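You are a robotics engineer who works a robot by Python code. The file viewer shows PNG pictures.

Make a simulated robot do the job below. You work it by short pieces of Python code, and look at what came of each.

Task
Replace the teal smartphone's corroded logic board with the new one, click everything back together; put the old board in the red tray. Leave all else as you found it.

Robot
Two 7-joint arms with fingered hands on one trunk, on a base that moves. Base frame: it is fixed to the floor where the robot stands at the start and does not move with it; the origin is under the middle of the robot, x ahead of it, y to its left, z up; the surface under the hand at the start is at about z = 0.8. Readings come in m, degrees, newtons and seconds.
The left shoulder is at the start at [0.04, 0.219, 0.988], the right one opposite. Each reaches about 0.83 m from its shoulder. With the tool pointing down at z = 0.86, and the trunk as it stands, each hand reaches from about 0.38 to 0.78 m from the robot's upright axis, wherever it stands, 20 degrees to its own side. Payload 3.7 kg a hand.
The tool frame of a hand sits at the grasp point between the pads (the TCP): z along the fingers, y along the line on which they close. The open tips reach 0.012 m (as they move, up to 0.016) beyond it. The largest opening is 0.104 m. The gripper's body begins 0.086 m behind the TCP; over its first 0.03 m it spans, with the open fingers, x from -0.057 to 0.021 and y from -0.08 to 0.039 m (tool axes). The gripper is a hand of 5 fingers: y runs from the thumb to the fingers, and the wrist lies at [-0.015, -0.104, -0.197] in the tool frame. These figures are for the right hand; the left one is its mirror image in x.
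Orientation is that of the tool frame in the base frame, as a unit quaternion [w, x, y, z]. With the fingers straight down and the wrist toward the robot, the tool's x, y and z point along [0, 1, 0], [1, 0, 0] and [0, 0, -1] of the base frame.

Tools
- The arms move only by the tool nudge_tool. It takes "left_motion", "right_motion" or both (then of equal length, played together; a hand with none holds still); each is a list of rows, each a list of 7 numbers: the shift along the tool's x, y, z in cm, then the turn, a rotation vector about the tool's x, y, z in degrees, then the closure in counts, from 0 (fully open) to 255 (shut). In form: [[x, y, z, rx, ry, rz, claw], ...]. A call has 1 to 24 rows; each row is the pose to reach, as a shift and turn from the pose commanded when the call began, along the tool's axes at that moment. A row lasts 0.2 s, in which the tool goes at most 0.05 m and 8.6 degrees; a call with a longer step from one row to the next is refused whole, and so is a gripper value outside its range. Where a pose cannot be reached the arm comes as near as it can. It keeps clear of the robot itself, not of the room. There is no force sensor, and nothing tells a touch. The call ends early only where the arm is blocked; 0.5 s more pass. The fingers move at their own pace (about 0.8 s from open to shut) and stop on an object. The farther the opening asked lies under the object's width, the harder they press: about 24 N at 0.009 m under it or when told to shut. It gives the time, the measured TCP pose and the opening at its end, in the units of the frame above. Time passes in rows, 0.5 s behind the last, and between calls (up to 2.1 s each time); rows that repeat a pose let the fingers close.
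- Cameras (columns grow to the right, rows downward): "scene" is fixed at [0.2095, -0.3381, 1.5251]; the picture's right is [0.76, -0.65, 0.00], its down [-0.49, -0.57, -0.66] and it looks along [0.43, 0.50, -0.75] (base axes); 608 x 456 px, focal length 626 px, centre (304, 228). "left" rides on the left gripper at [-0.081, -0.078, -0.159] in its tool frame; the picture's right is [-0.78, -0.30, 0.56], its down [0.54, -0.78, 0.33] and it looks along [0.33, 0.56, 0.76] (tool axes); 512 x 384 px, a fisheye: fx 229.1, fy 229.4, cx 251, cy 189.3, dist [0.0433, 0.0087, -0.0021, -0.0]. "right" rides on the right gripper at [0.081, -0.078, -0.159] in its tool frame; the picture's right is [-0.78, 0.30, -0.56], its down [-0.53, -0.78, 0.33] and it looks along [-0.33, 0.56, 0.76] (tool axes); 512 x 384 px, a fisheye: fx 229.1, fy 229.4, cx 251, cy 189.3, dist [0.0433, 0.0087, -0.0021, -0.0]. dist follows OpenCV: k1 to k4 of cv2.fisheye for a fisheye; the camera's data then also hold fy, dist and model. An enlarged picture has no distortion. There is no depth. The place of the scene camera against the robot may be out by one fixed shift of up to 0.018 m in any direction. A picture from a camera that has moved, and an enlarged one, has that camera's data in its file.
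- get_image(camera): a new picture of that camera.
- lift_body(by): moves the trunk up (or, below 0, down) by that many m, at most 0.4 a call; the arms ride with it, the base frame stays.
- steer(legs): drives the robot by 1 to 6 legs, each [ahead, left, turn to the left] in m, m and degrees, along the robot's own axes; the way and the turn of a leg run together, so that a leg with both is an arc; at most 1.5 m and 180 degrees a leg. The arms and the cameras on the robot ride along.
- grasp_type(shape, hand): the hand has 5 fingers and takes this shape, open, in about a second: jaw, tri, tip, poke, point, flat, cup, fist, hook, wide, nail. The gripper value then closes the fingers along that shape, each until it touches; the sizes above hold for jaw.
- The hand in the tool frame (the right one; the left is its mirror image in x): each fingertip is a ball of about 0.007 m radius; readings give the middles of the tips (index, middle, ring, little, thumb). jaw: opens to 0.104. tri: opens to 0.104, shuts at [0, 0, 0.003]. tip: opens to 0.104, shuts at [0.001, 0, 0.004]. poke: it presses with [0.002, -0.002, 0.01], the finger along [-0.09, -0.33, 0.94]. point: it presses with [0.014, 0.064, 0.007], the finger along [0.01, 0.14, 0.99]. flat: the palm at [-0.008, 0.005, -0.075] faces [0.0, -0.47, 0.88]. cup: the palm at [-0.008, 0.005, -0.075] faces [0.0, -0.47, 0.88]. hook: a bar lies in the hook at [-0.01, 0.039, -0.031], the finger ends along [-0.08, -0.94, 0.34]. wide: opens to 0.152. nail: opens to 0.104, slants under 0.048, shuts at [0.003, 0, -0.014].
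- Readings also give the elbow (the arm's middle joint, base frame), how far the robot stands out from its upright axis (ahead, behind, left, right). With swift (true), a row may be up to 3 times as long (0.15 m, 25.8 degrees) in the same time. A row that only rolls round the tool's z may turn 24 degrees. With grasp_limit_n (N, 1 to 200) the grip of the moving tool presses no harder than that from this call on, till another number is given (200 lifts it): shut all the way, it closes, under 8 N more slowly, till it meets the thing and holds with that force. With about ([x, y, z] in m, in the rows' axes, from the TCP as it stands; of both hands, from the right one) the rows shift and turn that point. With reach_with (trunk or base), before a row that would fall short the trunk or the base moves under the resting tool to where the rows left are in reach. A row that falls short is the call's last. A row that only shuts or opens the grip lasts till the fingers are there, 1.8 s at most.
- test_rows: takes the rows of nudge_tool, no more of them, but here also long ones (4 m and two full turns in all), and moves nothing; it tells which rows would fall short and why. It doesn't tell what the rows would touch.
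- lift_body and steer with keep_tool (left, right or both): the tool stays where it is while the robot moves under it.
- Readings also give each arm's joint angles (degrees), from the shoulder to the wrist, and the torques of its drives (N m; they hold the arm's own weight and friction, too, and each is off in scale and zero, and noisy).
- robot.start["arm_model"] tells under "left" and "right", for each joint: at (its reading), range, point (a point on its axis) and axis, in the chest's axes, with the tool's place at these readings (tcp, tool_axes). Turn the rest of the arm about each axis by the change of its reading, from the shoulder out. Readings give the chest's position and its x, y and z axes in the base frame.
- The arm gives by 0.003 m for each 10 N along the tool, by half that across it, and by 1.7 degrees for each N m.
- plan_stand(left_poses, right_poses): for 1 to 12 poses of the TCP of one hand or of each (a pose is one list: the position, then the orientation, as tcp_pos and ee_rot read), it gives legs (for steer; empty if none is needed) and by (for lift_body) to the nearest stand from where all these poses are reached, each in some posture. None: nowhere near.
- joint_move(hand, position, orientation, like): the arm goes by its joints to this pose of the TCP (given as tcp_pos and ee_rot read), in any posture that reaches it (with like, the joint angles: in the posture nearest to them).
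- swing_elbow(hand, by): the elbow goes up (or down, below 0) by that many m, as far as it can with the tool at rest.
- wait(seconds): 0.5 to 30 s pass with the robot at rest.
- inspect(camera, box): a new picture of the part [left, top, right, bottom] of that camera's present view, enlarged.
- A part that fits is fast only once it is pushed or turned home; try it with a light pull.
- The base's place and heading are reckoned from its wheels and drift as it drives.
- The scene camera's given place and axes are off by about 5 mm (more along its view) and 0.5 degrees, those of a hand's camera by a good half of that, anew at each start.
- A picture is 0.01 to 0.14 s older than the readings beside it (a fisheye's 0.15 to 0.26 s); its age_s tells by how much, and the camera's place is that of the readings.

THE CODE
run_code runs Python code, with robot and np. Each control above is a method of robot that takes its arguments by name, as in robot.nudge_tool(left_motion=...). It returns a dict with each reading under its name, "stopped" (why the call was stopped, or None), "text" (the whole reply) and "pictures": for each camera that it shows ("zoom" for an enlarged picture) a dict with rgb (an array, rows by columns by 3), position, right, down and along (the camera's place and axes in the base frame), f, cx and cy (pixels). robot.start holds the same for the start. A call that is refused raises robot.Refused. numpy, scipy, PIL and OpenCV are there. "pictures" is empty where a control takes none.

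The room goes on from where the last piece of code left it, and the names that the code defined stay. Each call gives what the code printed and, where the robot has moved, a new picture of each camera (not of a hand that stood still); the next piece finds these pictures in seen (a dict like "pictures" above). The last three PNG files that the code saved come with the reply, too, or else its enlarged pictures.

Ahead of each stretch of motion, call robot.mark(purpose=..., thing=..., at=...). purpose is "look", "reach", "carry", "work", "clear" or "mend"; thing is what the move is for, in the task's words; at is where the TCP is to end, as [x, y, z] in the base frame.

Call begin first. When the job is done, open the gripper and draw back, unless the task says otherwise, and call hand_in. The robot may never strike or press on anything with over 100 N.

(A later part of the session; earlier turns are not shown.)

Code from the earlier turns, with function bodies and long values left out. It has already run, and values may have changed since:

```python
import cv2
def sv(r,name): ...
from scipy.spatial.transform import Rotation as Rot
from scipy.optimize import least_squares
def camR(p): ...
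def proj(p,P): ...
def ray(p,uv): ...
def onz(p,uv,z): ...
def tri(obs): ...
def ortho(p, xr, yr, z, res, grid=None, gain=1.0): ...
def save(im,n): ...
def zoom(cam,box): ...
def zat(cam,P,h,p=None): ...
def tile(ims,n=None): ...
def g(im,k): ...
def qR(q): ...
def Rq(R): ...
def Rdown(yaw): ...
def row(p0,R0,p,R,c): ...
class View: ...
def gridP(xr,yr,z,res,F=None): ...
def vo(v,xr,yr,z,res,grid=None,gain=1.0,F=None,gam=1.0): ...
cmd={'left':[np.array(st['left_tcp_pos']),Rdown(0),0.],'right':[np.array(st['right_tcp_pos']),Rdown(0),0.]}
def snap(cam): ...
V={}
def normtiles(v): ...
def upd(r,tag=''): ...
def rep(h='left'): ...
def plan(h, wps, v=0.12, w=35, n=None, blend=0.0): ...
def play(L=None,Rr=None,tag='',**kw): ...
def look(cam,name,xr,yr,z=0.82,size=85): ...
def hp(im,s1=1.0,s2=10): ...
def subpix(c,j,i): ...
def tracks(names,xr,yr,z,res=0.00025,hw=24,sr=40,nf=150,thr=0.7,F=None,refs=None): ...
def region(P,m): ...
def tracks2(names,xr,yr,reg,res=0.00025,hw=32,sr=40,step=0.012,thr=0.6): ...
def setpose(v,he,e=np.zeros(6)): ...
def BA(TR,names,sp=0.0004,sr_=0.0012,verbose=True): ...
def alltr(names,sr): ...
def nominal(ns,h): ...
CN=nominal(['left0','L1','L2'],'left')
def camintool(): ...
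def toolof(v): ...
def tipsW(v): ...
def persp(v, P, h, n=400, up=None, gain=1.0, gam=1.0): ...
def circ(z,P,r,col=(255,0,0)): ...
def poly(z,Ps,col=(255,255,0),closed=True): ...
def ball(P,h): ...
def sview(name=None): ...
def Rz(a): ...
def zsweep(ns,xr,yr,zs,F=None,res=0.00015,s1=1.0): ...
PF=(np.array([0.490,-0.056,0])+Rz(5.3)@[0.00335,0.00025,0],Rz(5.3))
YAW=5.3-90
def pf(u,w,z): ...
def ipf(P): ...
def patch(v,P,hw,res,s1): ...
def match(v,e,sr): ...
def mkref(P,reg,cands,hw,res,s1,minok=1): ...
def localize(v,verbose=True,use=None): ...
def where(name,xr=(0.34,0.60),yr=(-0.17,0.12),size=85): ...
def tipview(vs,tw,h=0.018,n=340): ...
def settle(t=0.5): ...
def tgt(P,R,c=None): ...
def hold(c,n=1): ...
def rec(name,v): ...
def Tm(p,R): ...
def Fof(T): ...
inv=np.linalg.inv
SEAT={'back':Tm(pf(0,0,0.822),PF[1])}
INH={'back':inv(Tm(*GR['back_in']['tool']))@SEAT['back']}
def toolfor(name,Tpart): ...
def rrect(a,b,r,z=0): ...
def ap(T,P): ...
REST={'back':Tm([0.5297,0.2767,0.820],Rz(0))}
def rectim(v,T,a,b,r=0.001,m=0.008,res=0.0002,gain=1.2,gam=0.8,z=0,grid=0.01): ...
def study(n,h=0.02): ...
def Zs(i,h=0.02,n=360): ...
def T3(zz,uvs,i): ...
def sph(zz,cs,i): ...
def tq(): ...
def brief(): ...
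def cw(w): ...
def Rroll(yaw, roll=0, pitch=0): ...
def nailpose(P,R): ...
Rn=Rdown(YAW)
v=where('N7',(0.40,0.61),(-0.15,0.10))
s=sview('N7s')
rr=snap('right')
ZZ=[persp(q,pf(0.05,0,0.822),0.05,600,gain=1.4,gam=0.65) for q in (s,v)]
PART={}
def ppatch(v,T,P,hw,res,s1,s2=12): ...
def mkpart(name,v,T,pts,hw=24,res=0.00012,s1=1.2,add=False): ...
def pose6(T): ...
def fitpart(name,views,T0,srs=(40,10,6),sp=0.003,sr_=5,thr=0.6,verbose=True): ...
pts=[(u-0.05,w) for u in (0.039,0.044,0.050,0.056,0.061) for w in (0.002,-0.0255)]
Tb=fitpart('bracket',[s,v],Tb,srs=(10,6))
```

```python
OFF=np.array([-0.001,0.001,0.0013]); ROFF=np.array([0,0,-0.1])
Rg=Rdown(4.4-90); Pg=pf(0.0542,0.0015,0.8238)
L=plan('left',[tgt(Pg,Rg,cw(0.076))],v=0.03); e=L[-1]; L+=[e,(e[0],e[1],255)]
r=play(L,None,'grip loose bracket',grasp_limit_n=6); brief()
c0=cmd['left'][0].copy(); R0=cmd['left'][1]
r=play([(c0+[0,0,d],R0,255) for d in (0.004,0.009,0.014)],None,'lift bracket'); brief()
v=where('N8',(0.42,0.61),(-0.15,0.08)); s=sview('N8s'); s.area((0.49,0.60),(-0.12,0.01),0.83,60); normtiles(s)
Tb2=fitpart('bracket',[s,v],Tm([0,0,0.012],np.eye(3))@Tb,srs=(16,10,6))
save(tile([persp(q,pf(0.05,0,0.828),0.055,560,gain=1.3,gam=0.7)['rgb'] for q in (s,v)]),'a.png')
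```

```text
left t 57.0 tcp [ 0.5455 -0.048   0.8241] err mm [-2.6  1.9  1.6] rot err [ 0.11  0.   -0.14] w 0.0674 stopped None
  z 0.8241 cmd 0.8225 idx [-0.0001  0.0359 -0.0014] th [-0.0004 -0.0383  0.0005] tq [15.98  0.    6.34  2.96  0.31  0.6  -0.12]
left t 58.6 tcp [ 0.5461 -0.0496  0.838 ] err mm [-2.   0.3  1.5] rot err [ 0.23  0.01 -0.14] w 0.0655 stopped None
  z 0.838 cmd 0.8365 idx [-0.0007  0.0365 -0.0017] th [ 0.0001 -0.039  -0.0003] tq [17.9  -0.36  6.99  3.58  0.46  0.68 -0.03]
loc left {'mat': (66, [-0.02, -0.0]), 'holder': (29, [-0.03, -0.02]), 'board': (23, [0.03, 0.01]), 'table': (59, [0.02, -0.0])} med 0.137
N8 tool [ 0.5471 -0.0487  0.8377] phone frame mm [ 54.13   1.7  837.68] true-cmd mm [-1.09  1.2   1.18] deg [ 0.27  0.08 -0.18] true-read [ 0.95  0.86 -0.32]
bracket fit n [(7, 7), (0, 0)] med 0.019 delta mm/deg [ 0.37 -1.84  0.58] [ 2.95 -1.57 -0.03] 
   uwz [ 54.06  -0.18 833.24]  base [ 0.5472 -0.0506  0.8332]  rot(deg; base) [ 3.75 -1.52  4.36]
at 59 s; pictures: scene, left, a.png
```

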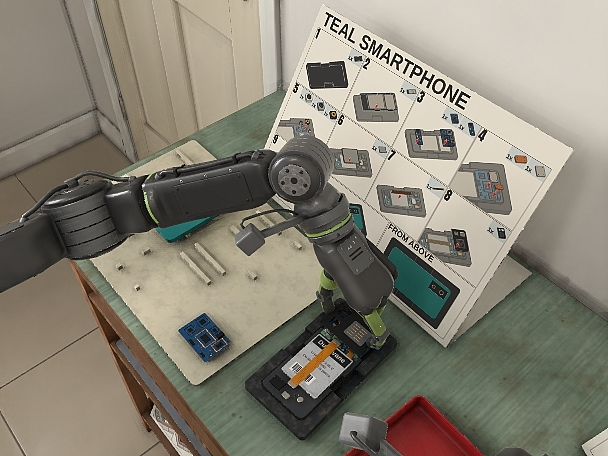

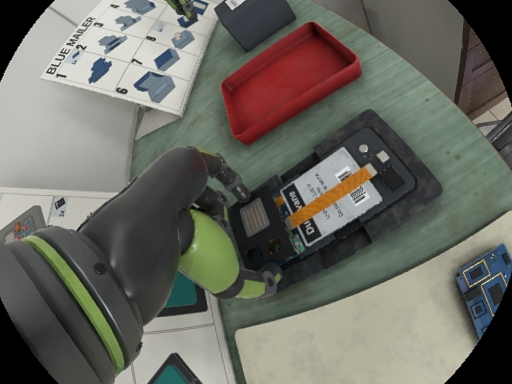

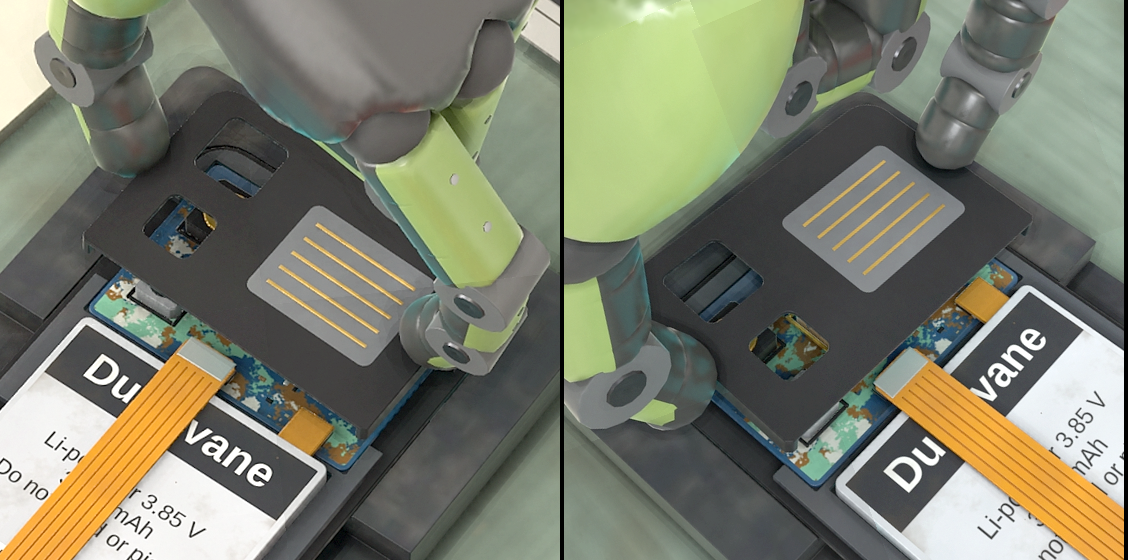

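```python
Tb2=fitpart('bracket',[s,v],Tb2,srs=(22,10,6))
tw=tipsW(v); print(np.round(ap(inv(Tb2),tw[[0,4]])*1000,1))
v.cover(ball(tw[4],0.02),60); normtiles(v)
out=[]
for q,P in ((s,tw[0]),(v,tw[0]),(s,tw[4]),(v,tw[4])):
    z=persp(q,P-[0,0,0.003],0.016,340,gain=1.3,gam=0.7); circ(z,P,0.007); out.append(z['rgb'])
save(tile(out),'a.png')
```

```text
bracket fit n [(7, 7), (10, 10)] med 0.054 delta mm/deg [-0.6  -0.43  1.38] [-0.7  -0.15 -0.1 ] 
   uwz [ 53.41  -0.69 834.57]  base [ 0.5466 -0.0512  0.8346]  rot(deg; base) [ 3.06 -1.69  4.25]
[[  0.2 -33.8   6.4]
 [  0.8  41.5   1.4]]
at 59 s; pictures: a.png
```

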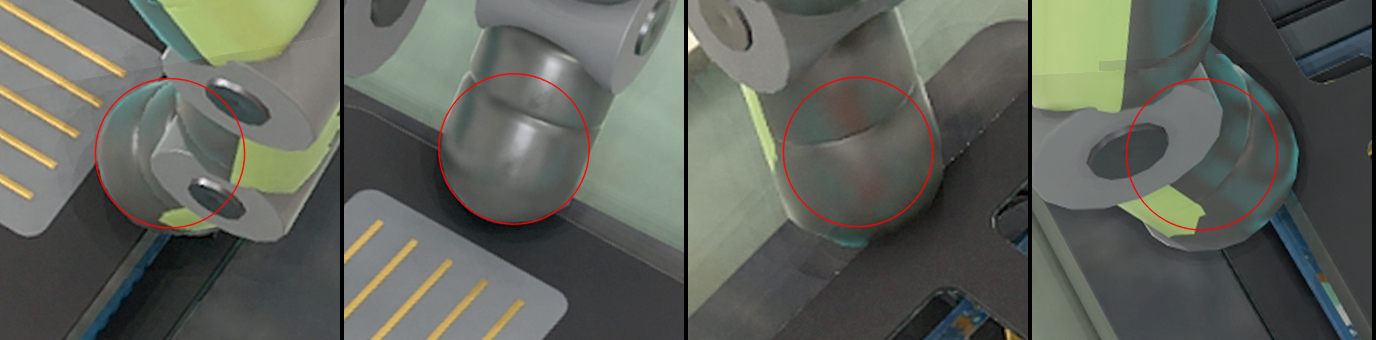

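```python
INH['bracket']=inv(Tm(*toolof(v)))@Tb2
REST['bracket']=Tm([0.470,0.180,0.8178],Rz(0))
p,R=toolfor('bracket',REST['bracket']); OFF=np.array([-0.0008,0.0003,0.0003]); ROFF=v.roff.copy()*[1,1,1]
robot.mark(purpose='carry',thing='board cover to its rails on the mat',at=list(p))
c0=cmd['left'][0]
r=play(plan('left',[(c0+[0,0,0.012],None,None),tgt(p+[0,0,0.025],R),tgt(p+[0,0,0.007],R)],v=0.11,blend=0.2),None,'carry bracket'); settle(); brief()
v=where('N9',(0.35,0.58),(0.03,0.30)); s=sview('N9s'); s.area((0.44,0.50),(0.13,0.23),0.825,60); s.area((0.40,0.59),(-0.11,0.0),0.817,45); normtiles(s)
Tb3=fitpart('bracket',[s,v],Tm(*toolof(v))@INH['bracket'],srs=(16,10,6))
save(tile([rectim(q,Tb3,0.046,0.0694,0.004,0.012,0.0002,1.3,0.7) for q in (s,v)]),'a.png')
save(vo(s,(0.018,0.082),(-0.042,0.042),0.817,0.0001,0.005,1.3,PF,0.7),'b.png')
```

```text
left t 62.2 tcp [0.4715 0.1826 0.8279] err mm [-0.1  0.3  0.4] rot err [ 0.12  0.16 -0.25] w 0.0652 stopped None
  z 0.8279 cmd 0.8275 idx [-0.0027  0.036  -0.0019] th [-0.0009 -0.0397 -0.0018] tq [13.94  2.51  7.41  2.44  0.76  0.51  0.01]
loc left {'mat': (48, [-0.02, -0.06]), 'holder': (26, [0.07, -0.41]), 'board': (46, [0.01, 0.15]), 'table': (27, [0.01, -0.0])} med 0.227
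N9 tool [0.4715 0.1821 0.8288] phone frame mm [  0.19 238.59 828.82] true-cmd mm [-0.11 -0.12  1.36] deg [ 0.17  0.01 -0.31] true-read [-0.04 -0.96  0.92]
bracket fit n [(5, 5), (10, 10)] med 0.024 delta mm/deg [-0.04  0.45  0.41] [ 0.16  0.28 -0.09] 
   uwz [ -0.81 236.55 826.27]  base [0.4707 0.18   0.8263]  rot(deg; base) [ 0.07  0.21 -0.22]
at 63 s; pictures: scene, left, a.png, b.png
```

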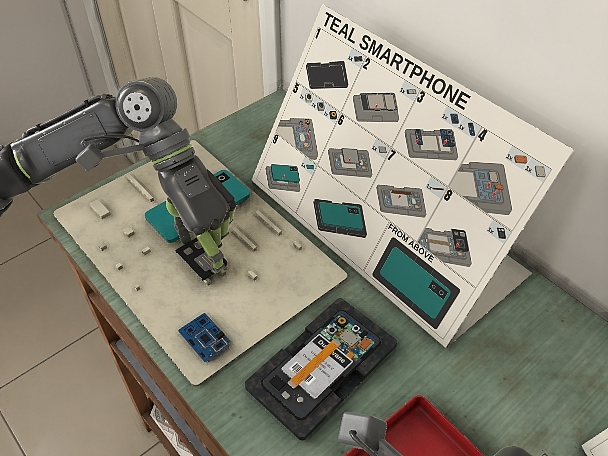

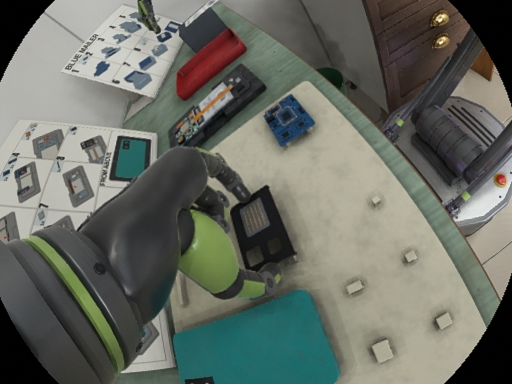

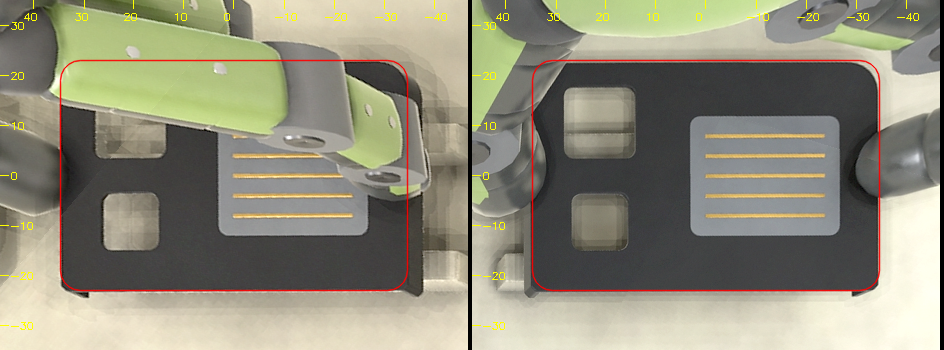

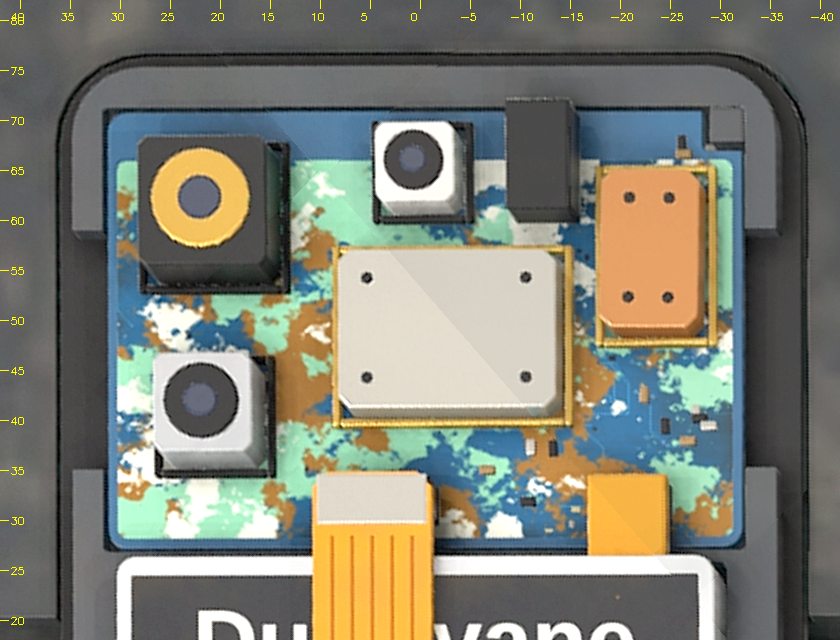

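```python
v.area((0.40,0.59),(-0.11,0.0),0.817,40); normtiles(v)
rr=look('right','R3',(0.37,0.61),(-0.16,0.03),0.81,60); rr.area((0.42,0.58),(-0.10,-0.01),0.817,40); normtiles(rr); localize(rr)
zs=np.arange(0.811,0.823,0.0003); ns=['N9s','R3','N9']
for nm,xr,yr in [('board',(0.0335,0.0385),(-0.015,-0.002)),('board2',(0.047,0.052),(0.009,0.03)),('board3',(0.035,0.046),(-0.03,-0.018)),('camA',(0.056,0.066),(0.016,0.026)),('camB',(0.037,0.045),(0.0175,0.0255)),('camC',(0.0615,0.069),(-0.0035,0.0035)),('shieldA',(0.042,0.056),(-0.0125,0.007)),('shieldB',(0.05,0.064),(-0.027,-0.019)),('flexplug',(0.027,0.033),(0.0,0.009))]:
    print(nm,zsweep(ns,xr,yr,zs,PF,0.0001,1.5),zsweep(['N9s','N9'],xr,yr,zs,PF,0.0001,1.5))
save(persp(v,pf(0.045,0,0.817),0.042,1000,gain=1.3,gam=0.7)['rgb'][180:820],'a.png')
save(persp(rr,pf(0.045,0,0.817),0.046,800,gain=1.4,gam=0.7)['rgb'][60:740],'b.png')
```

```text
loc right {'mat': (44, [0.0, -0.02]), 'holder': (33, [0.03, 0.13]), 'table': (61, [0.03, -0.06])} med 0.164
board (0.81548, 0.7) (0.81549, 0.58)
board2 (0.81545, 0.77) (0.81546, 0.75)
board3 (0.81547, 0.74) (0.81549, 0.67)
camA (0.8199, 0.84) (0.81989, 0.78)
camB (0.8192, 0.7) (0.81921, 0.56)
camC (0.81845, 0.8) (0.81847, 0.73)
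shieldA (0.81771, 0.73) (0.81776, 0.6)
shieldB (0.81768, 0.8) (0.81772, 0.67)
flexplug (0.81956, 0.78) (0.81987, 0.77)
at 63 s; pictures: a.png, b.png
```

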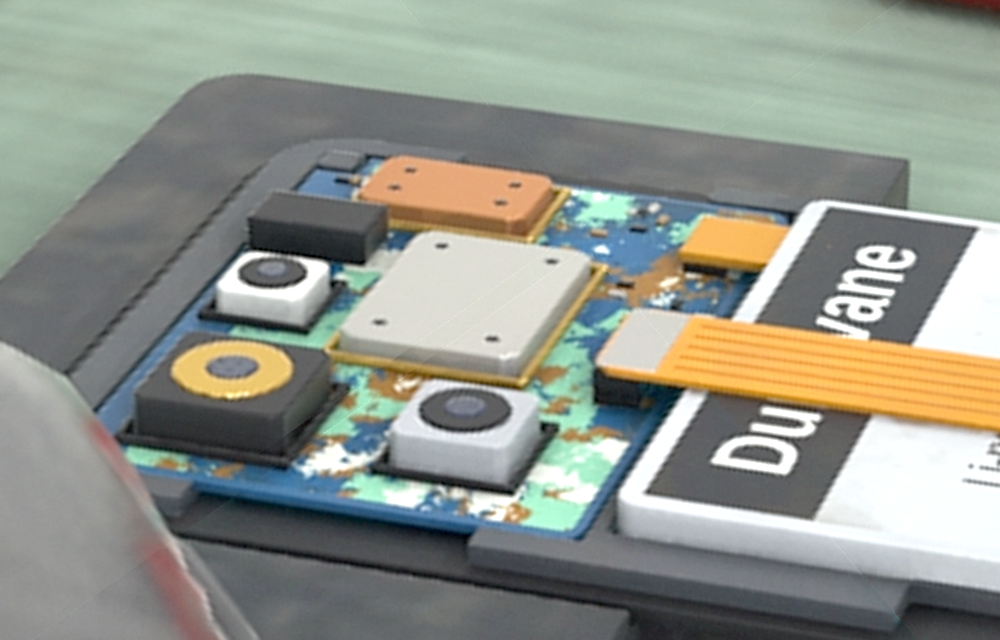

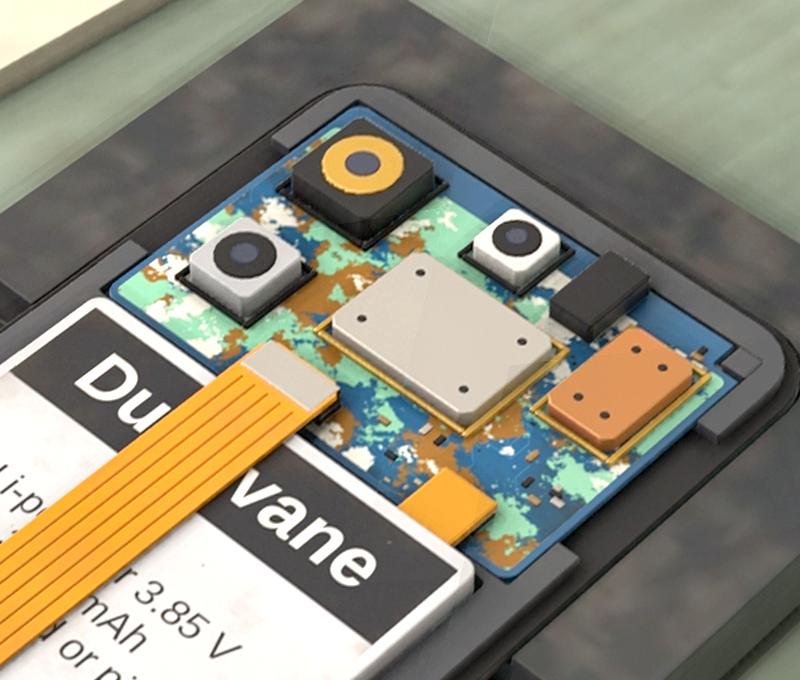

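```python
print(zsweep(['N9s','R3','N9'],(-0.04,0.02),(0.0005,0.0075),np.arange(0.8186,0.8215,0.0002),PF,0.0001,1.0),zsweep(['N9s','R3','N9'],(-0.0545,-0.047),(0.0,0.008),np.arange(0.8186,0.8215,0.0002),PF,0.0001,1.0))
save(tile([vo(V[n],(-0.062,0.04),(-0.035,0.035),0.8195,0.00015,0.005,1.1,PF,0.8) for n in ('N9s','R3','N9')]),'b.png')
c0=cmd['left'][0].copy(); R0=cmd['left'][1]
L=plan('left',[(c0+[-0.0005,0,-0.0086],None,None)],v=0.015); e=L[-1]; L+=[e]
r=play(L,None,'set bracket'); brief()
robot.mark(purpose='reach',thing='flex cable',at=list(pf(-0.010,0.004,0.8124)))
c0=cmd['left'][0].copy()
r=play([(c0+[0,0,0.003],R0,cw(0.071)),(c0+[0,0,0.008],R0,cw(0.073)),(c0+[0,0,0.018],R0,cw(0.073))],None,'release bracket')
s=sview('N10s'); s.area((0.44,0.50),(0.13,0.23),0.82,60); normtiles(s)
v=where('N10',(0.35,0.58),(0.03,0.30))
REST['bracket']=fitpart('bracket',[s,v],REST['bracket'],srs=(16,10,6))
save(tile([rectim(q,REST['bracket'],0.046,0.0694,0.004,0.012,0.0002,1.3,0.7) for q in (s,v)]),'a.png')
```

```text
(0.81909, 0.65) (0.81908, 0.67)
left t 63.7 tcp [0.4709 0.1837 0.8205] err mm [-0.2  1.4  1.6] rot err [ 0.12 -0.06 -0.24] w 0.0652 stopped None
  z 0.8205 cmd 0.8189 idx [-0.0027  0.036  -0.0019] th [-0.0009 -0.0397 -0.0018] tq [13.56  2.78  7.93  2.01  0.8   0.61 -0.13]
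left t 64.8 tcp [0.4686 0.1842 0.8362] err mm [-2.5  1.9 -0.7] rot err [ 0.12  0.05 -0.24] w 0.0736 stopped None
loc left {'mat': (46, [0.02, -0.07]), 'holder': (23, [0.01, -0.22]), 'board': (43, [-0.0, 0.18]), 'table': (9, [0.02, 0.07])} med 0.227
N10 tool [0.469  0.1834 0.8377] phone frame mm [ -2.14 240.03 837.67] true-cmd mm [-2.05  1.1   0.81] deg [ 0.28  0.04 -0.31] true-read [ 0.41 -0.84  1.47]
bracket fit n [(4, 5), (10, 10)] med 0.063 delta mm/deg [ 0.32 -0.64 -0.05] [-0.03 -0.23 -0.02] 
   uwz [ -1.21 235.92 817.75]  base [0.4703 0.1794 0.8178]  rot(deg; base) [-0.03 -0.23 -0.02]
at 65 s; pictures: scene, left, b.png, a.png
```

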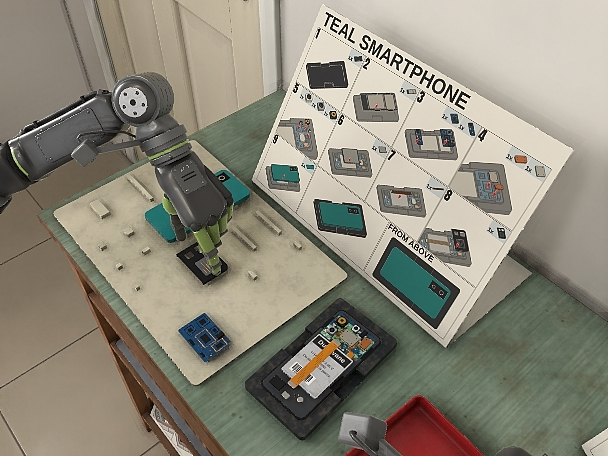

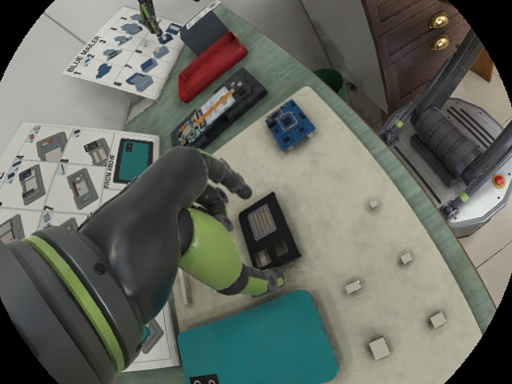

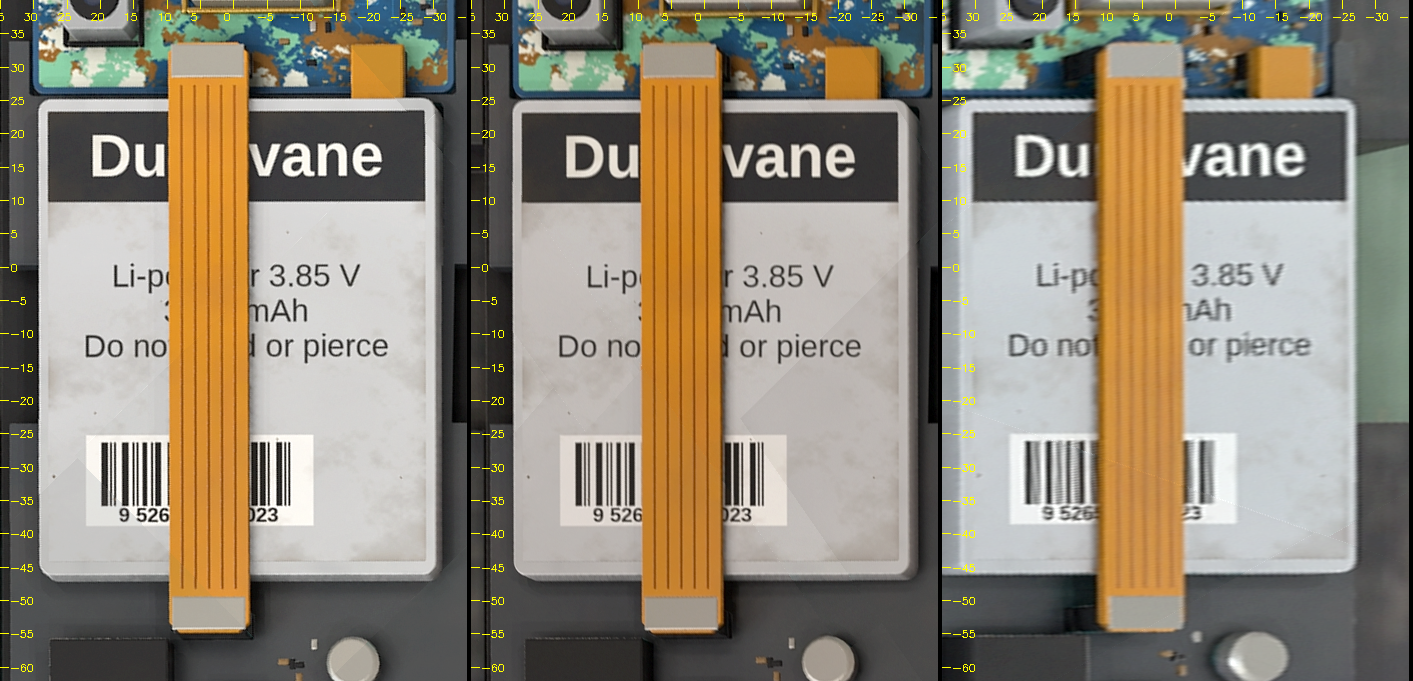

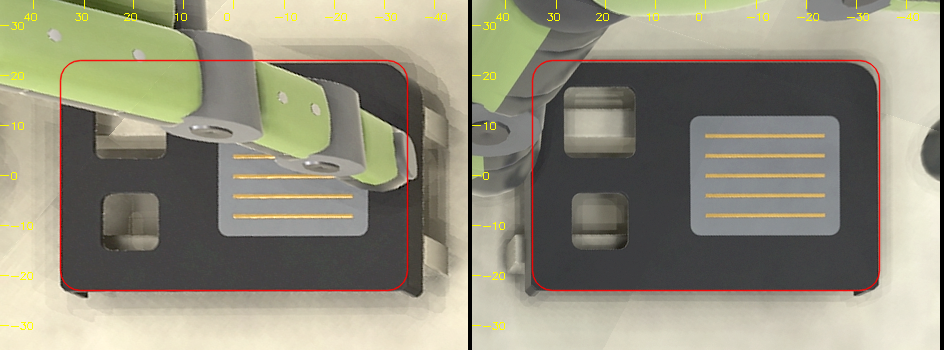

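```python
SEAT['flex']=Tm(pf(-0.0101,0.0038,0.8191),PF[1])
mkpart('flex',V['N9s'],SEAT['flex'],[(u,w) for u in(-0.0385,0.0385) for w in(-0.0022,0,0.0022)],hw=27)
SEAT['flex']=fitpart('flex',[V['N9s'],V['R3']],SEAT['flex'],srs=(6,),sp=0.0002,sr_=0.1)
SEAT['flex']=Tm(pf(-0.0101,0.0038,0.8191),PF[1])
def NP(w): return np.array([-0.003+0.002*min(w,0.046)/0.046,0,-0.0057])
def npose(P,R,w=0.015): return np.array(P)-R@NP(w)
OFF=np.array([-0.001,0.0008,0.0012]); ROFF=np.array([0.1,-0.05,-0.1])
Rn=Rdown(YAW); Pf=pf(-0.0101,0.0038,0.8184); c0=cmd['left'][0]
r=play(plan('left',[(c0+[0,0,0.012],None,cw(0.066)),tgt(npose(Pf+[0,0,0.035],Rn),Rn,cw(0.022)),tgt(npose(Pf+[0,0,0.009],Rn),Rn)],v=0.15,blend=0.2),None,'to flex'); settle(); brief()
v=where('F1',(0.37,0.60),(-0.15,0.10)); tw=tipsW(v); print(np.round(ipf(tw[[0,4]])*1000,1))
s=sview('F1s'); s.cover(ball(Pf,0.04),60); normtiles(s)
out=[]
for q in (s,v):
    z=persp(q,Pf+[0,0,0.006],0.035,500,gain=1.1,gam=0.8); [circ(z,tw[i],0.007) for i in(0,4)]; out.append(z['rgb'])
save(tile(out),'a.png')
```

```text
flex fit n [(6, 6), (6, 6)] med 0.04 delta mm/deg [ 0.01 -0.   -0.07] [-0.   -0.04 -0.01] 
   uwz [-10.09   3.8  819.03]  base [ 0.4829 -0.0526  0.819 ]  rot(deg; base) [ 0.   -0.04  5.29]
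left t 67.7 tcp [ 0.4853 -0.0538  0.8229] err mm [-0.9 -0.6  2.4] rot err [-0.13  0.05  0.22] w 0.022 stopped None
  z 0.8231 cmd 0.8205 idx [-0.0031  0.0186 -0.0142] th [-0.0015 -0.0189 -0.0147] tq [15.6   0.02  8.04  2.6   0.42  0.69 -0.01]
loc left {'mat': (42, [-0.03, -0.04]), 'holder': (31, [0.01, -0.03]), 'board': (54, [-0.02, 0.01]), 'table': (71, [0.02, 0.01])} med 0.101
F1 tool [ 0.4862 -0.0533  0.8239] phone frame mm [ -6.89   2.79 823.88] true-cmd mm [-0.05 -0.12  3.38] deg [-0.03 -0.02 -0.04] true-read [0.89 0.5  0.78]
[[-10.  -15.8 838.1]
 [ -8.4  21.7 838.5]]
at 68 s; pictures: scene, left, a.png
```

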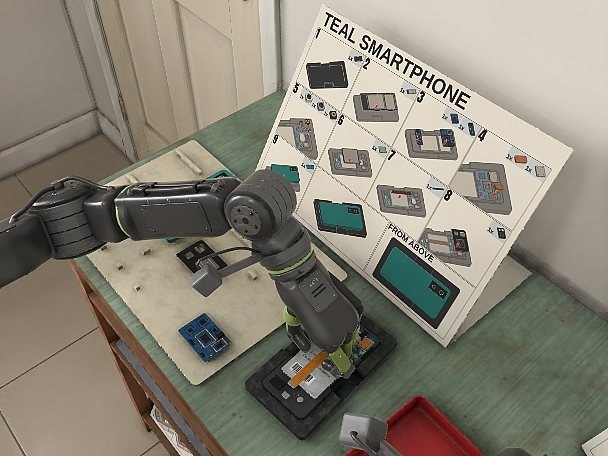

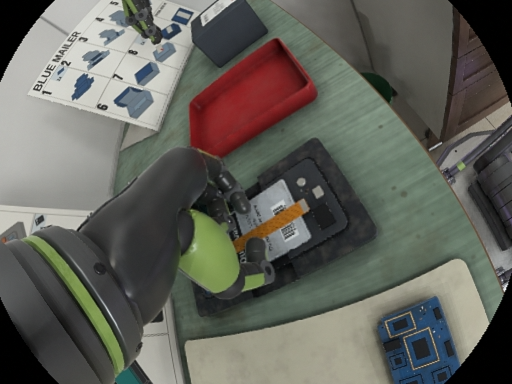

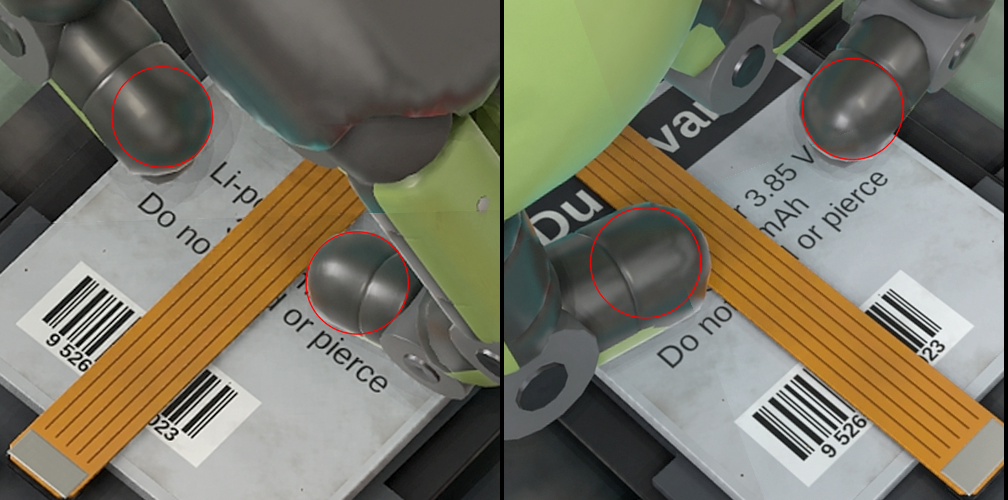

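```python
OFF=v.off.copy(); OFF[2]=0.0027; ROFF=v.roff.copy()
L=plan('left',[tgt(npose(Pf-[0,0,0.0013],Rn),Rn)],v=0.025); e=L[-1]; L+=[e,(e[0],e[1],255)]
r=play(L,None,'nail flex',grasp_limit_n=6); brief()
def closeup(name,P,h=0.02,n=440,xr=(0.40,0.60),yr=(-0.15,0.08),gain=1.1,gam=0.8,circles=False):
    v=where(name,xr,yr); tw=tipsW(v); print('tips uwz',np.round(ipf(tw[[0,4]])*1000,1).tolist())
    s=sview(name+'s'); s.cover(ball(P,max(h*1.2,0.03)),60); normtiles(s); out=[]
    for q in (s,v):
        z=persp(q,P,h,n,gain=gain,gam=gam)
        if circles: [circ(z,tw[i],0.007) for i in(0,4)]
        out.append(z['rgb'])
    save(tile(out),'a.png'); return v,s
v,s=closeup('F2',Pf+[0,0,0.003],0.022); rec('flex_in',v)
```

```text
left t 70.0 tcp [ 0.485  -0.0515  0.8104] err mm [-0.3  0.7  1.7] rot err [-0.27  0.08  0.28] w 0.0105 stopped None
  z 0.8104 cmd 0.8087 idx [-0.0026  0.0119 -0.0141] th [-0.0017 -0.0099 -0.0156] tq [14.62 -0.12  7.31  2.8   0.28  0.71 -0.03]
loc left {'mat': (33, [0.03, -0.02]), 'holder': (31, [0.01, -0.02]), 'board': (31, [-0.02, 0.01]), 'table': (49, [0.02, -0.0])} med 0.128
F2 tool [ 0.4861 -0.0524  0.8113] phone frame mm [ -6.93   3.66 811.31] true-cmd mm [ 0.78 -0.19  2.61] deg [-0.2   0.    0.02] true-read [ 1.08 -0.94  0.91]
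tips uwz [[-9.5, -8.2, 825.4], [-8.6, 13.6, 826.9]]
at 70 s; pictures: scene, left, a.png
```

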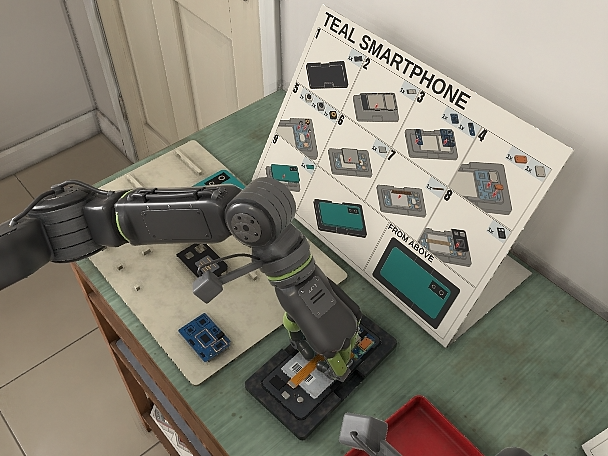

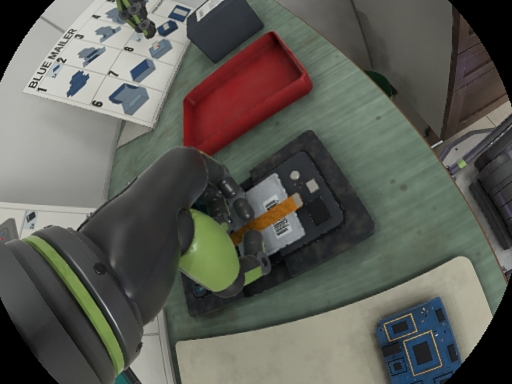

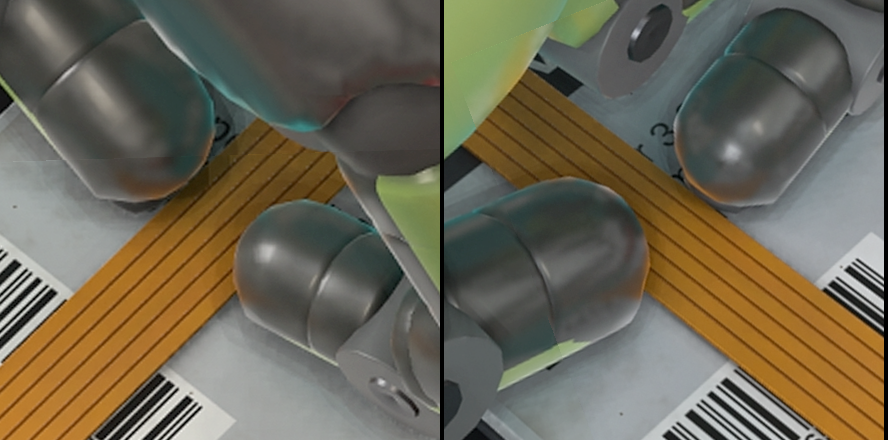

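```python
robot.mark(purpose='work',thing='flex cable: unplug it',at=list(pf(-0.007,0.004,0.825)))
c0=cmd['left'][0].copy(); R0=cmd['left'][1]
r=play([(c0+[0,0,d],R0,255) for d in (0.005,0.010,0.014)],None,'pull flex'); settle(); brief()
v,s=closeup('F3',Pf+[0,0,0.008],0.05,560)
```

```text
left t 71.1 tcp [ 0.4849 -0.0506  0.8227] err mm [-0.4  1.6  0. ] rot err [-0.27  0.08  0.28] w 0.0 stopped None
  z 0.8226 cmd 0.8227 idx [-0.0042  0.0055 -0.0128] th [-0.0022 -0.0053 -0.0142] tq [15.33 -0.59  7.94  3.33  0.34  0.75 -0.04]
loc left {'mat': (39, [-0.06, -0.01]), 'holder': (32, [0.03, -0.02]), 'board': (35, [-0.01, 0.02]), 'table': (67, [0.01, 0.01])} med 0.121
F3 tool [ 0.4849 -0.0506  0.8239] phone frame mm [ -7.92   5.62 823.95] true-cmd mm [-0.39  1.67  1.25] deg [-0.14  0.02  0.03] true-read [ 0.01 -0.07  1.35]
tips uwz [[-12.1, 0.1, 836.8], [-10.1, 10.9, 838.1]]
at 72 s; pictures: scene, left, a.png
```

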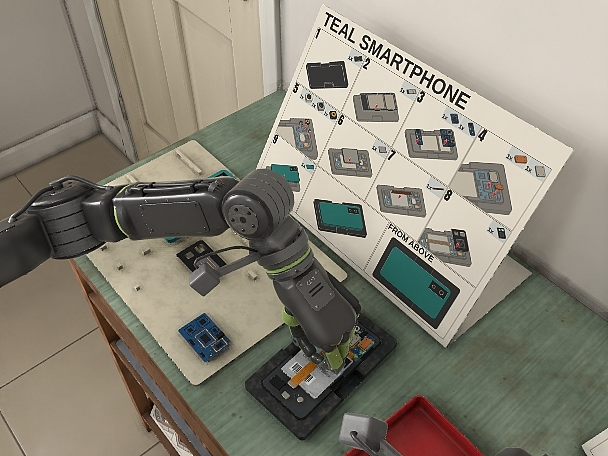

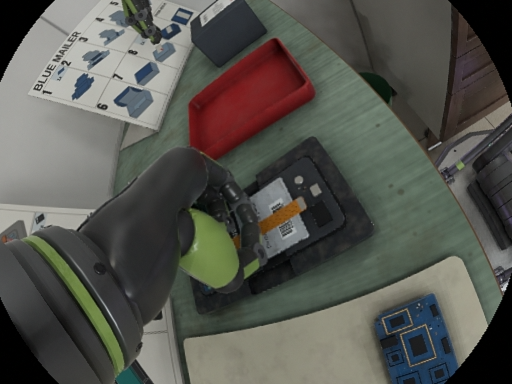

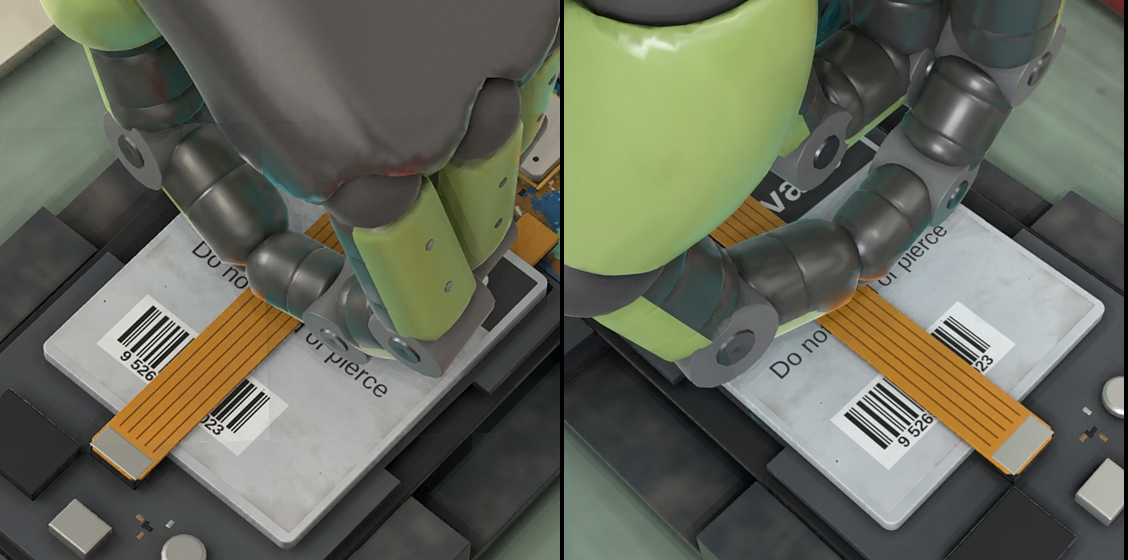

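```python
robot.mark(purpose='mend',thing='flex cable: get the nails under it',at=list(pf(-0.007,0.004,0.809)))
OFF=np.array([0.0004,0.0002,0.0022]); 
L=hold(cw(0.022))+plan('left',[tgt(npose(Pf-[0,0,0.0047],Rn),Rn,cw(0.022))],v=0.025); L=[(a,b,cw(0.022)) for a,b,c in L]; e=L[-1]; L+=[e,(e[0],e[1],255)]
r=play(L,None,'nail flex',grasp_limit_n=6); brief()
v,s=closeup('F4',Pf+[0,0,0.002],0.016,520,gain=1.3,gam=0.7); rec('flex_in',v)
```

```text
left t 74.4 tcp [ 0.4852 -0.0527  0.8106] err mm [ 0.4 -0.1  4.8] rot err [-0.38  0.08  0.16] w 0.0126 stopped None
  z 0.8106 cmd 0.8058 idx [-0.0028  0.0117 -0.0139] th [-0.0023 -0.0134 -0.0152] tq [13.05  0.07  5.49  1.73 -0.1  -0.03 -0.13]
loc left {'mat': (30, [-0.01, -0.03]), 'holder': (31, [0.02, -0.01]), 'board': (33, [-0.01, -0.0]), 'table': (49, [-0.0, 0.01])} med 0.104
F4 tool [ 0.4845 -0.0515  0.811 ] phone frame mm [ -8.38   4.72 811.04] true-cmd mm [-0.31  1.06  5.24] deg [-0.35 -0.05  0.04] true-read [-0.66  1.19  0.44]
tips uwz [[-11.2, -6.9, 825.0], [-10.7, 18.2, 826.2]]
at 74 s; pictures: scene, left, a.png
```

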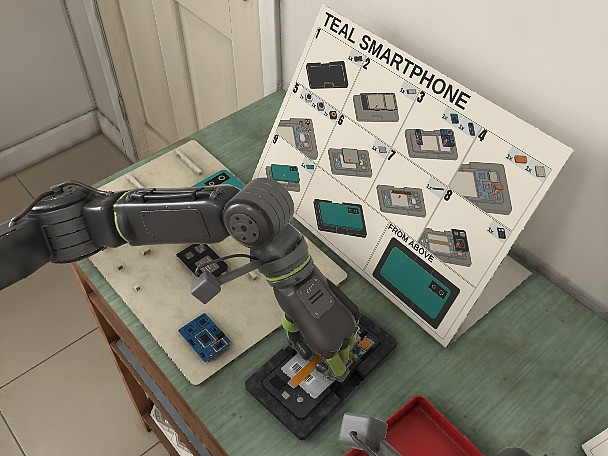

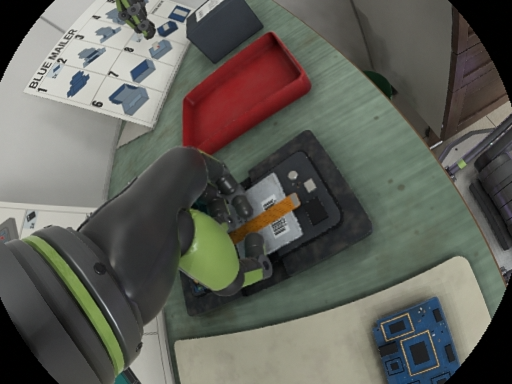

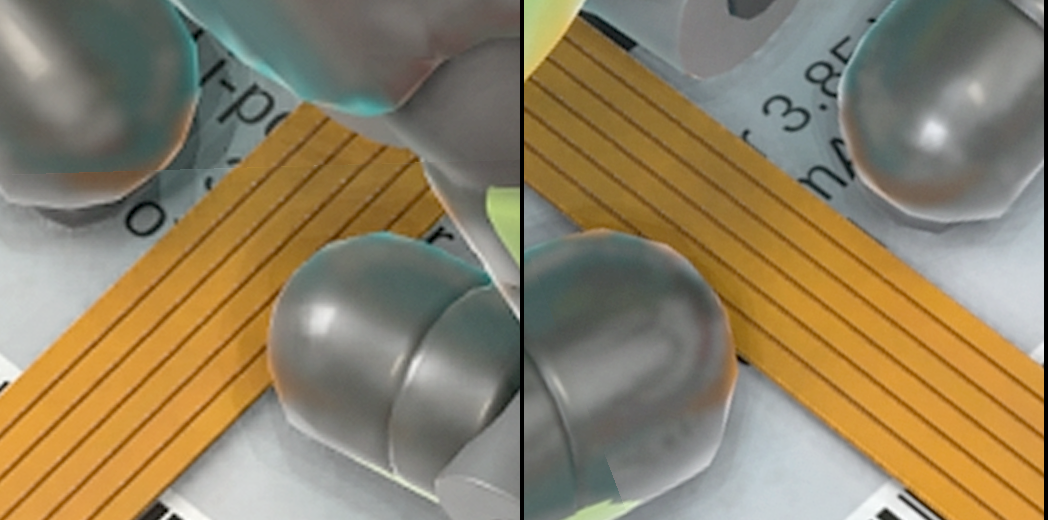

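```python
r=play(hold(255,3),None,'nail flex more',grasp_limit_n=18); brief()
v,s=closeup('F5',Pf+[0,0,0.002],0.016,520,gain=1.3,gam=0.7); rec('flex_in',v)
```

```text
left t 75.5 tcp [ 0.4854 -0.0474  0.8071] err mm [0.6 5.2 1.3] rot err [-0.15  0.09  0.39] w 0.0048 stopped None
  z 0.8071 cmd 0.8058 idx [-0.0048  0.004  -0.0183] th [-0.0037 -0.0079 -0.0169] tq [14.33 -3.02  7.    3.29  0.61  1.35 -0.01]
loc left {'mat': (33, [-0.03, 0.0]), 'holder': (30, [0.01, 0.01]), 'board': (34, [-0.01, 0.01]), 'table': (48, [0.01, -0.01])} med 0.104
F5 tool [ 0.4852 -0.0488  0.8084] phone frame mm [ -7.46   7.33 808.41] true-cmd mm [0.36 3.75 2.61] deg [-0.01  0.04  0.2 ] true-read [-0.2  -1.43  1.31]
tips uwz [[-12.2, 3.3, 826.7], [-11.2, 15.2, 825.3]]
at 75 s; pictures: scene, left, a.png
```

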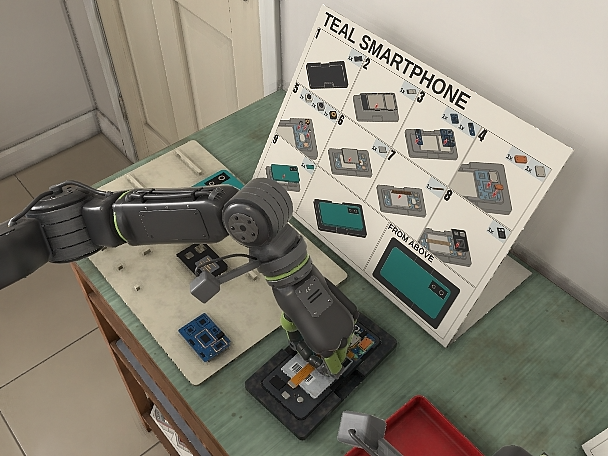

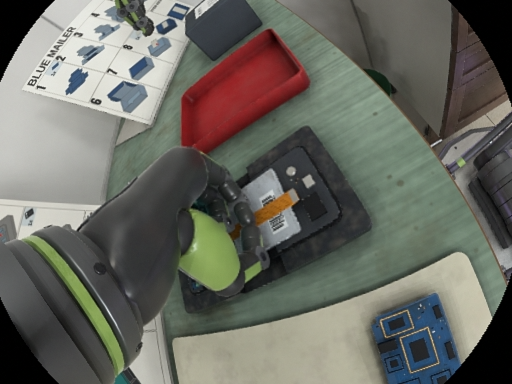

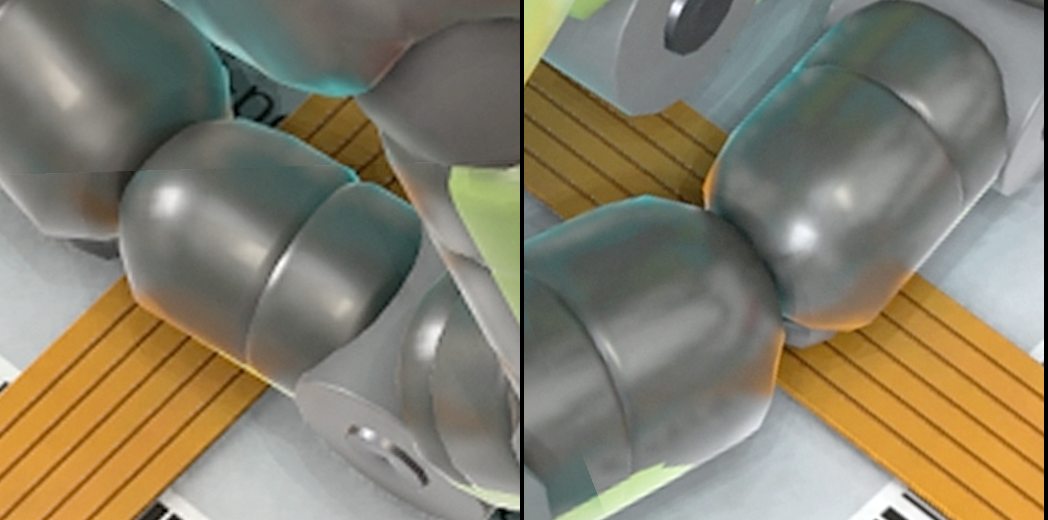

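```python
def NP(w): return np.array([-0.003+0.002*min(w,0.046)/0.046,0,-0.0069])
robot.mark(purpose='mend',thing='flex cable: grip it at its plug',at=list(pf(0.033,0.004,0.8096)))
OFF=np.array([0.0,0.0006,0.0022]); Pp=pf(0.0305,0.0038,0.8165); c0=cmd['left'][0].copy()
L=hold(cw(0.017))+[(a,b,cw(0.017)) for a,b,c in plan('left',[(c0+[0,0,0.013],None,None),tgt(npose(Pp+[0,0,0.011],Rn),Rn),tgt(npose(Pp+[0,0,0.005],Rn),Rn)],v=0.05,blend=0.15)]
r=play(L,None,'to plug',grasp_limit_n=8); settle(); brief()
v,s=closeup('F6',Pp+[0,0,0.005],0.022,480,circles=True)
print(np.round(np.array(fitpart('flex',[s,v],SEAT['flex'],srs=(8,)))[:3,3],4))
```

```text
left t 78.2 tcp [ 0.5244 -0.0485  0.8127] err mm [-1.3  0.7  0.3] rot err [-0.15  0.09  0.28] w 0.0178 stopped None
  z 0.8127 cmd 0.8124 idx [-0.0032  0.0158 -0.0144] th [-0.0037 -0.0169 -0.0153] tq [16.46 -0.04  7.94  3.5   0.47  0.66 -0.07]
loc left {'mat': (50, [0.02, -0.02]), 'holder': (26, [-0.03, 0.01]), 'board': (42, [-0.0, 0.02]), 'table': (73, [0.01, 0.01])} med 0.122
F6 tool [ 0.5242 -0.0482  0.8142] phone frame mm [ 31.45   4.4  814.15] true-cmd mm [-1.44  1.07  1.75] deg [-0.16 -0.01  0.01] true-read [0.02 0.45 1.45]
tips uwz [[28.3, -11.4, 828.6], [27.7, 21.3, 829.4]]
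flex fit n [(4, 5), (6, 6)] med 0.049 delta mm/deg [-0.01  0.03  0.19] [ 0.39  0.11 -0.12] 
   uwz [-10.11   3.83 819.29]  base [ 0.4829 -0.0526  0.8193]  rot(deg; base) [0.39 0.13 5.18]
[ 0.4829 -0.0526  0.8193]
at 79 s; pictures: scene, left, a.png
```

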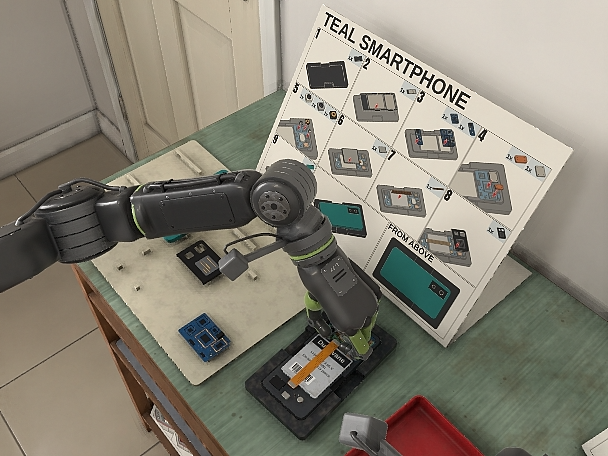

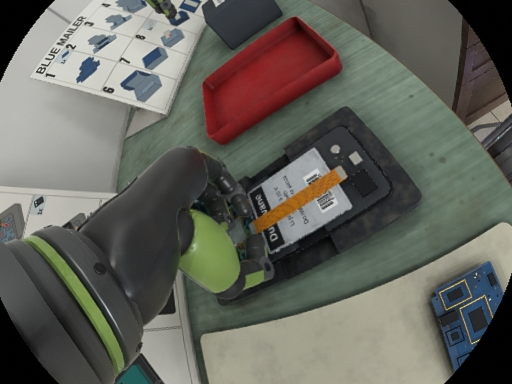

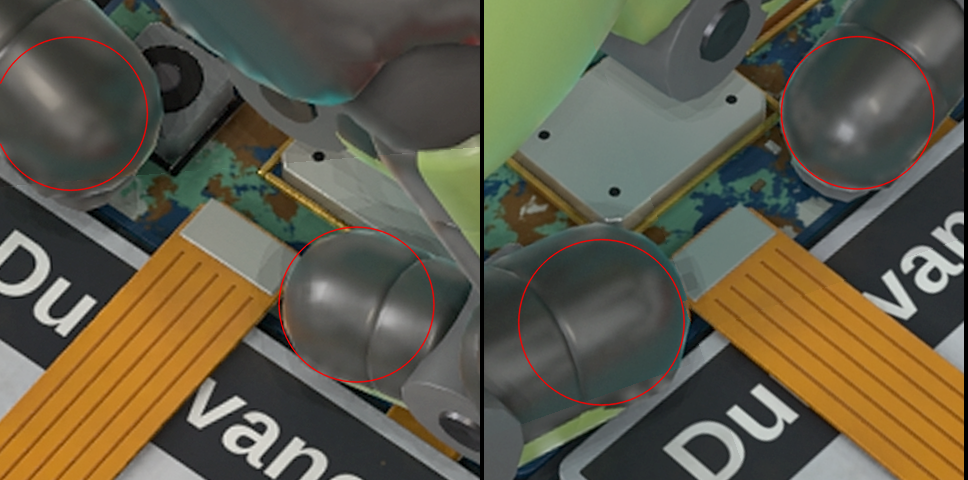

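```python
d=PF[1]@np.array([0.0028,-0.0004,-0.0047]); c0=cmd['left'][0].copy()
L=plan('left',[(c0+d*[1,1,0.3],None,None),(c0+d,None,None)],n=3); e=L[-1]; L+=[e,(e[0],e[1],255)]
r=play(L,None,'grip plug',grasp_limit_n=8); brief()
v,s=closeup('F7',Pp+[0,0,0.003],0.018,500,gain=1.3,gam=0.7); rec('flex_in',v)
```

```text
left t 80.4 tcp [ 0.5282 -0.0486  0.8082] err mm [-0.3  0.8  0.5] rot err [-0.15  0.09  0.28] w 0.0089 stopped None
  z 0.8082 cmd 0.8077 idx [-0.0039  0.0101 -0.0142] th [-0.0031 -0.0128 -0.0156] tq [16.13  0.06  7.6   2.64  0.23  0.35 -0.02]
loc left {'mat': (51, [0.0, -0.02]), 'holder': (25, [-0.01, 0.0]), 'board': (35, [-0.02, 0.04]), 'table': (76, [0.02, -0.0])} med 0.122
F7 tool [ 0.5275 -0.0487  0.8093] phone frame mm [ 34.62   3.56 809.32] true-cmd mm [-1.04  0.67  1.62] deg [-0.13  0.01  0.03] true-read [-0.75 -0.1   1.12]
tips uwz [[30.7, -6.5, 823.5], [31.5, 16.4, 824.9]]
at 80 s; pictures: scene, left, a.png
```

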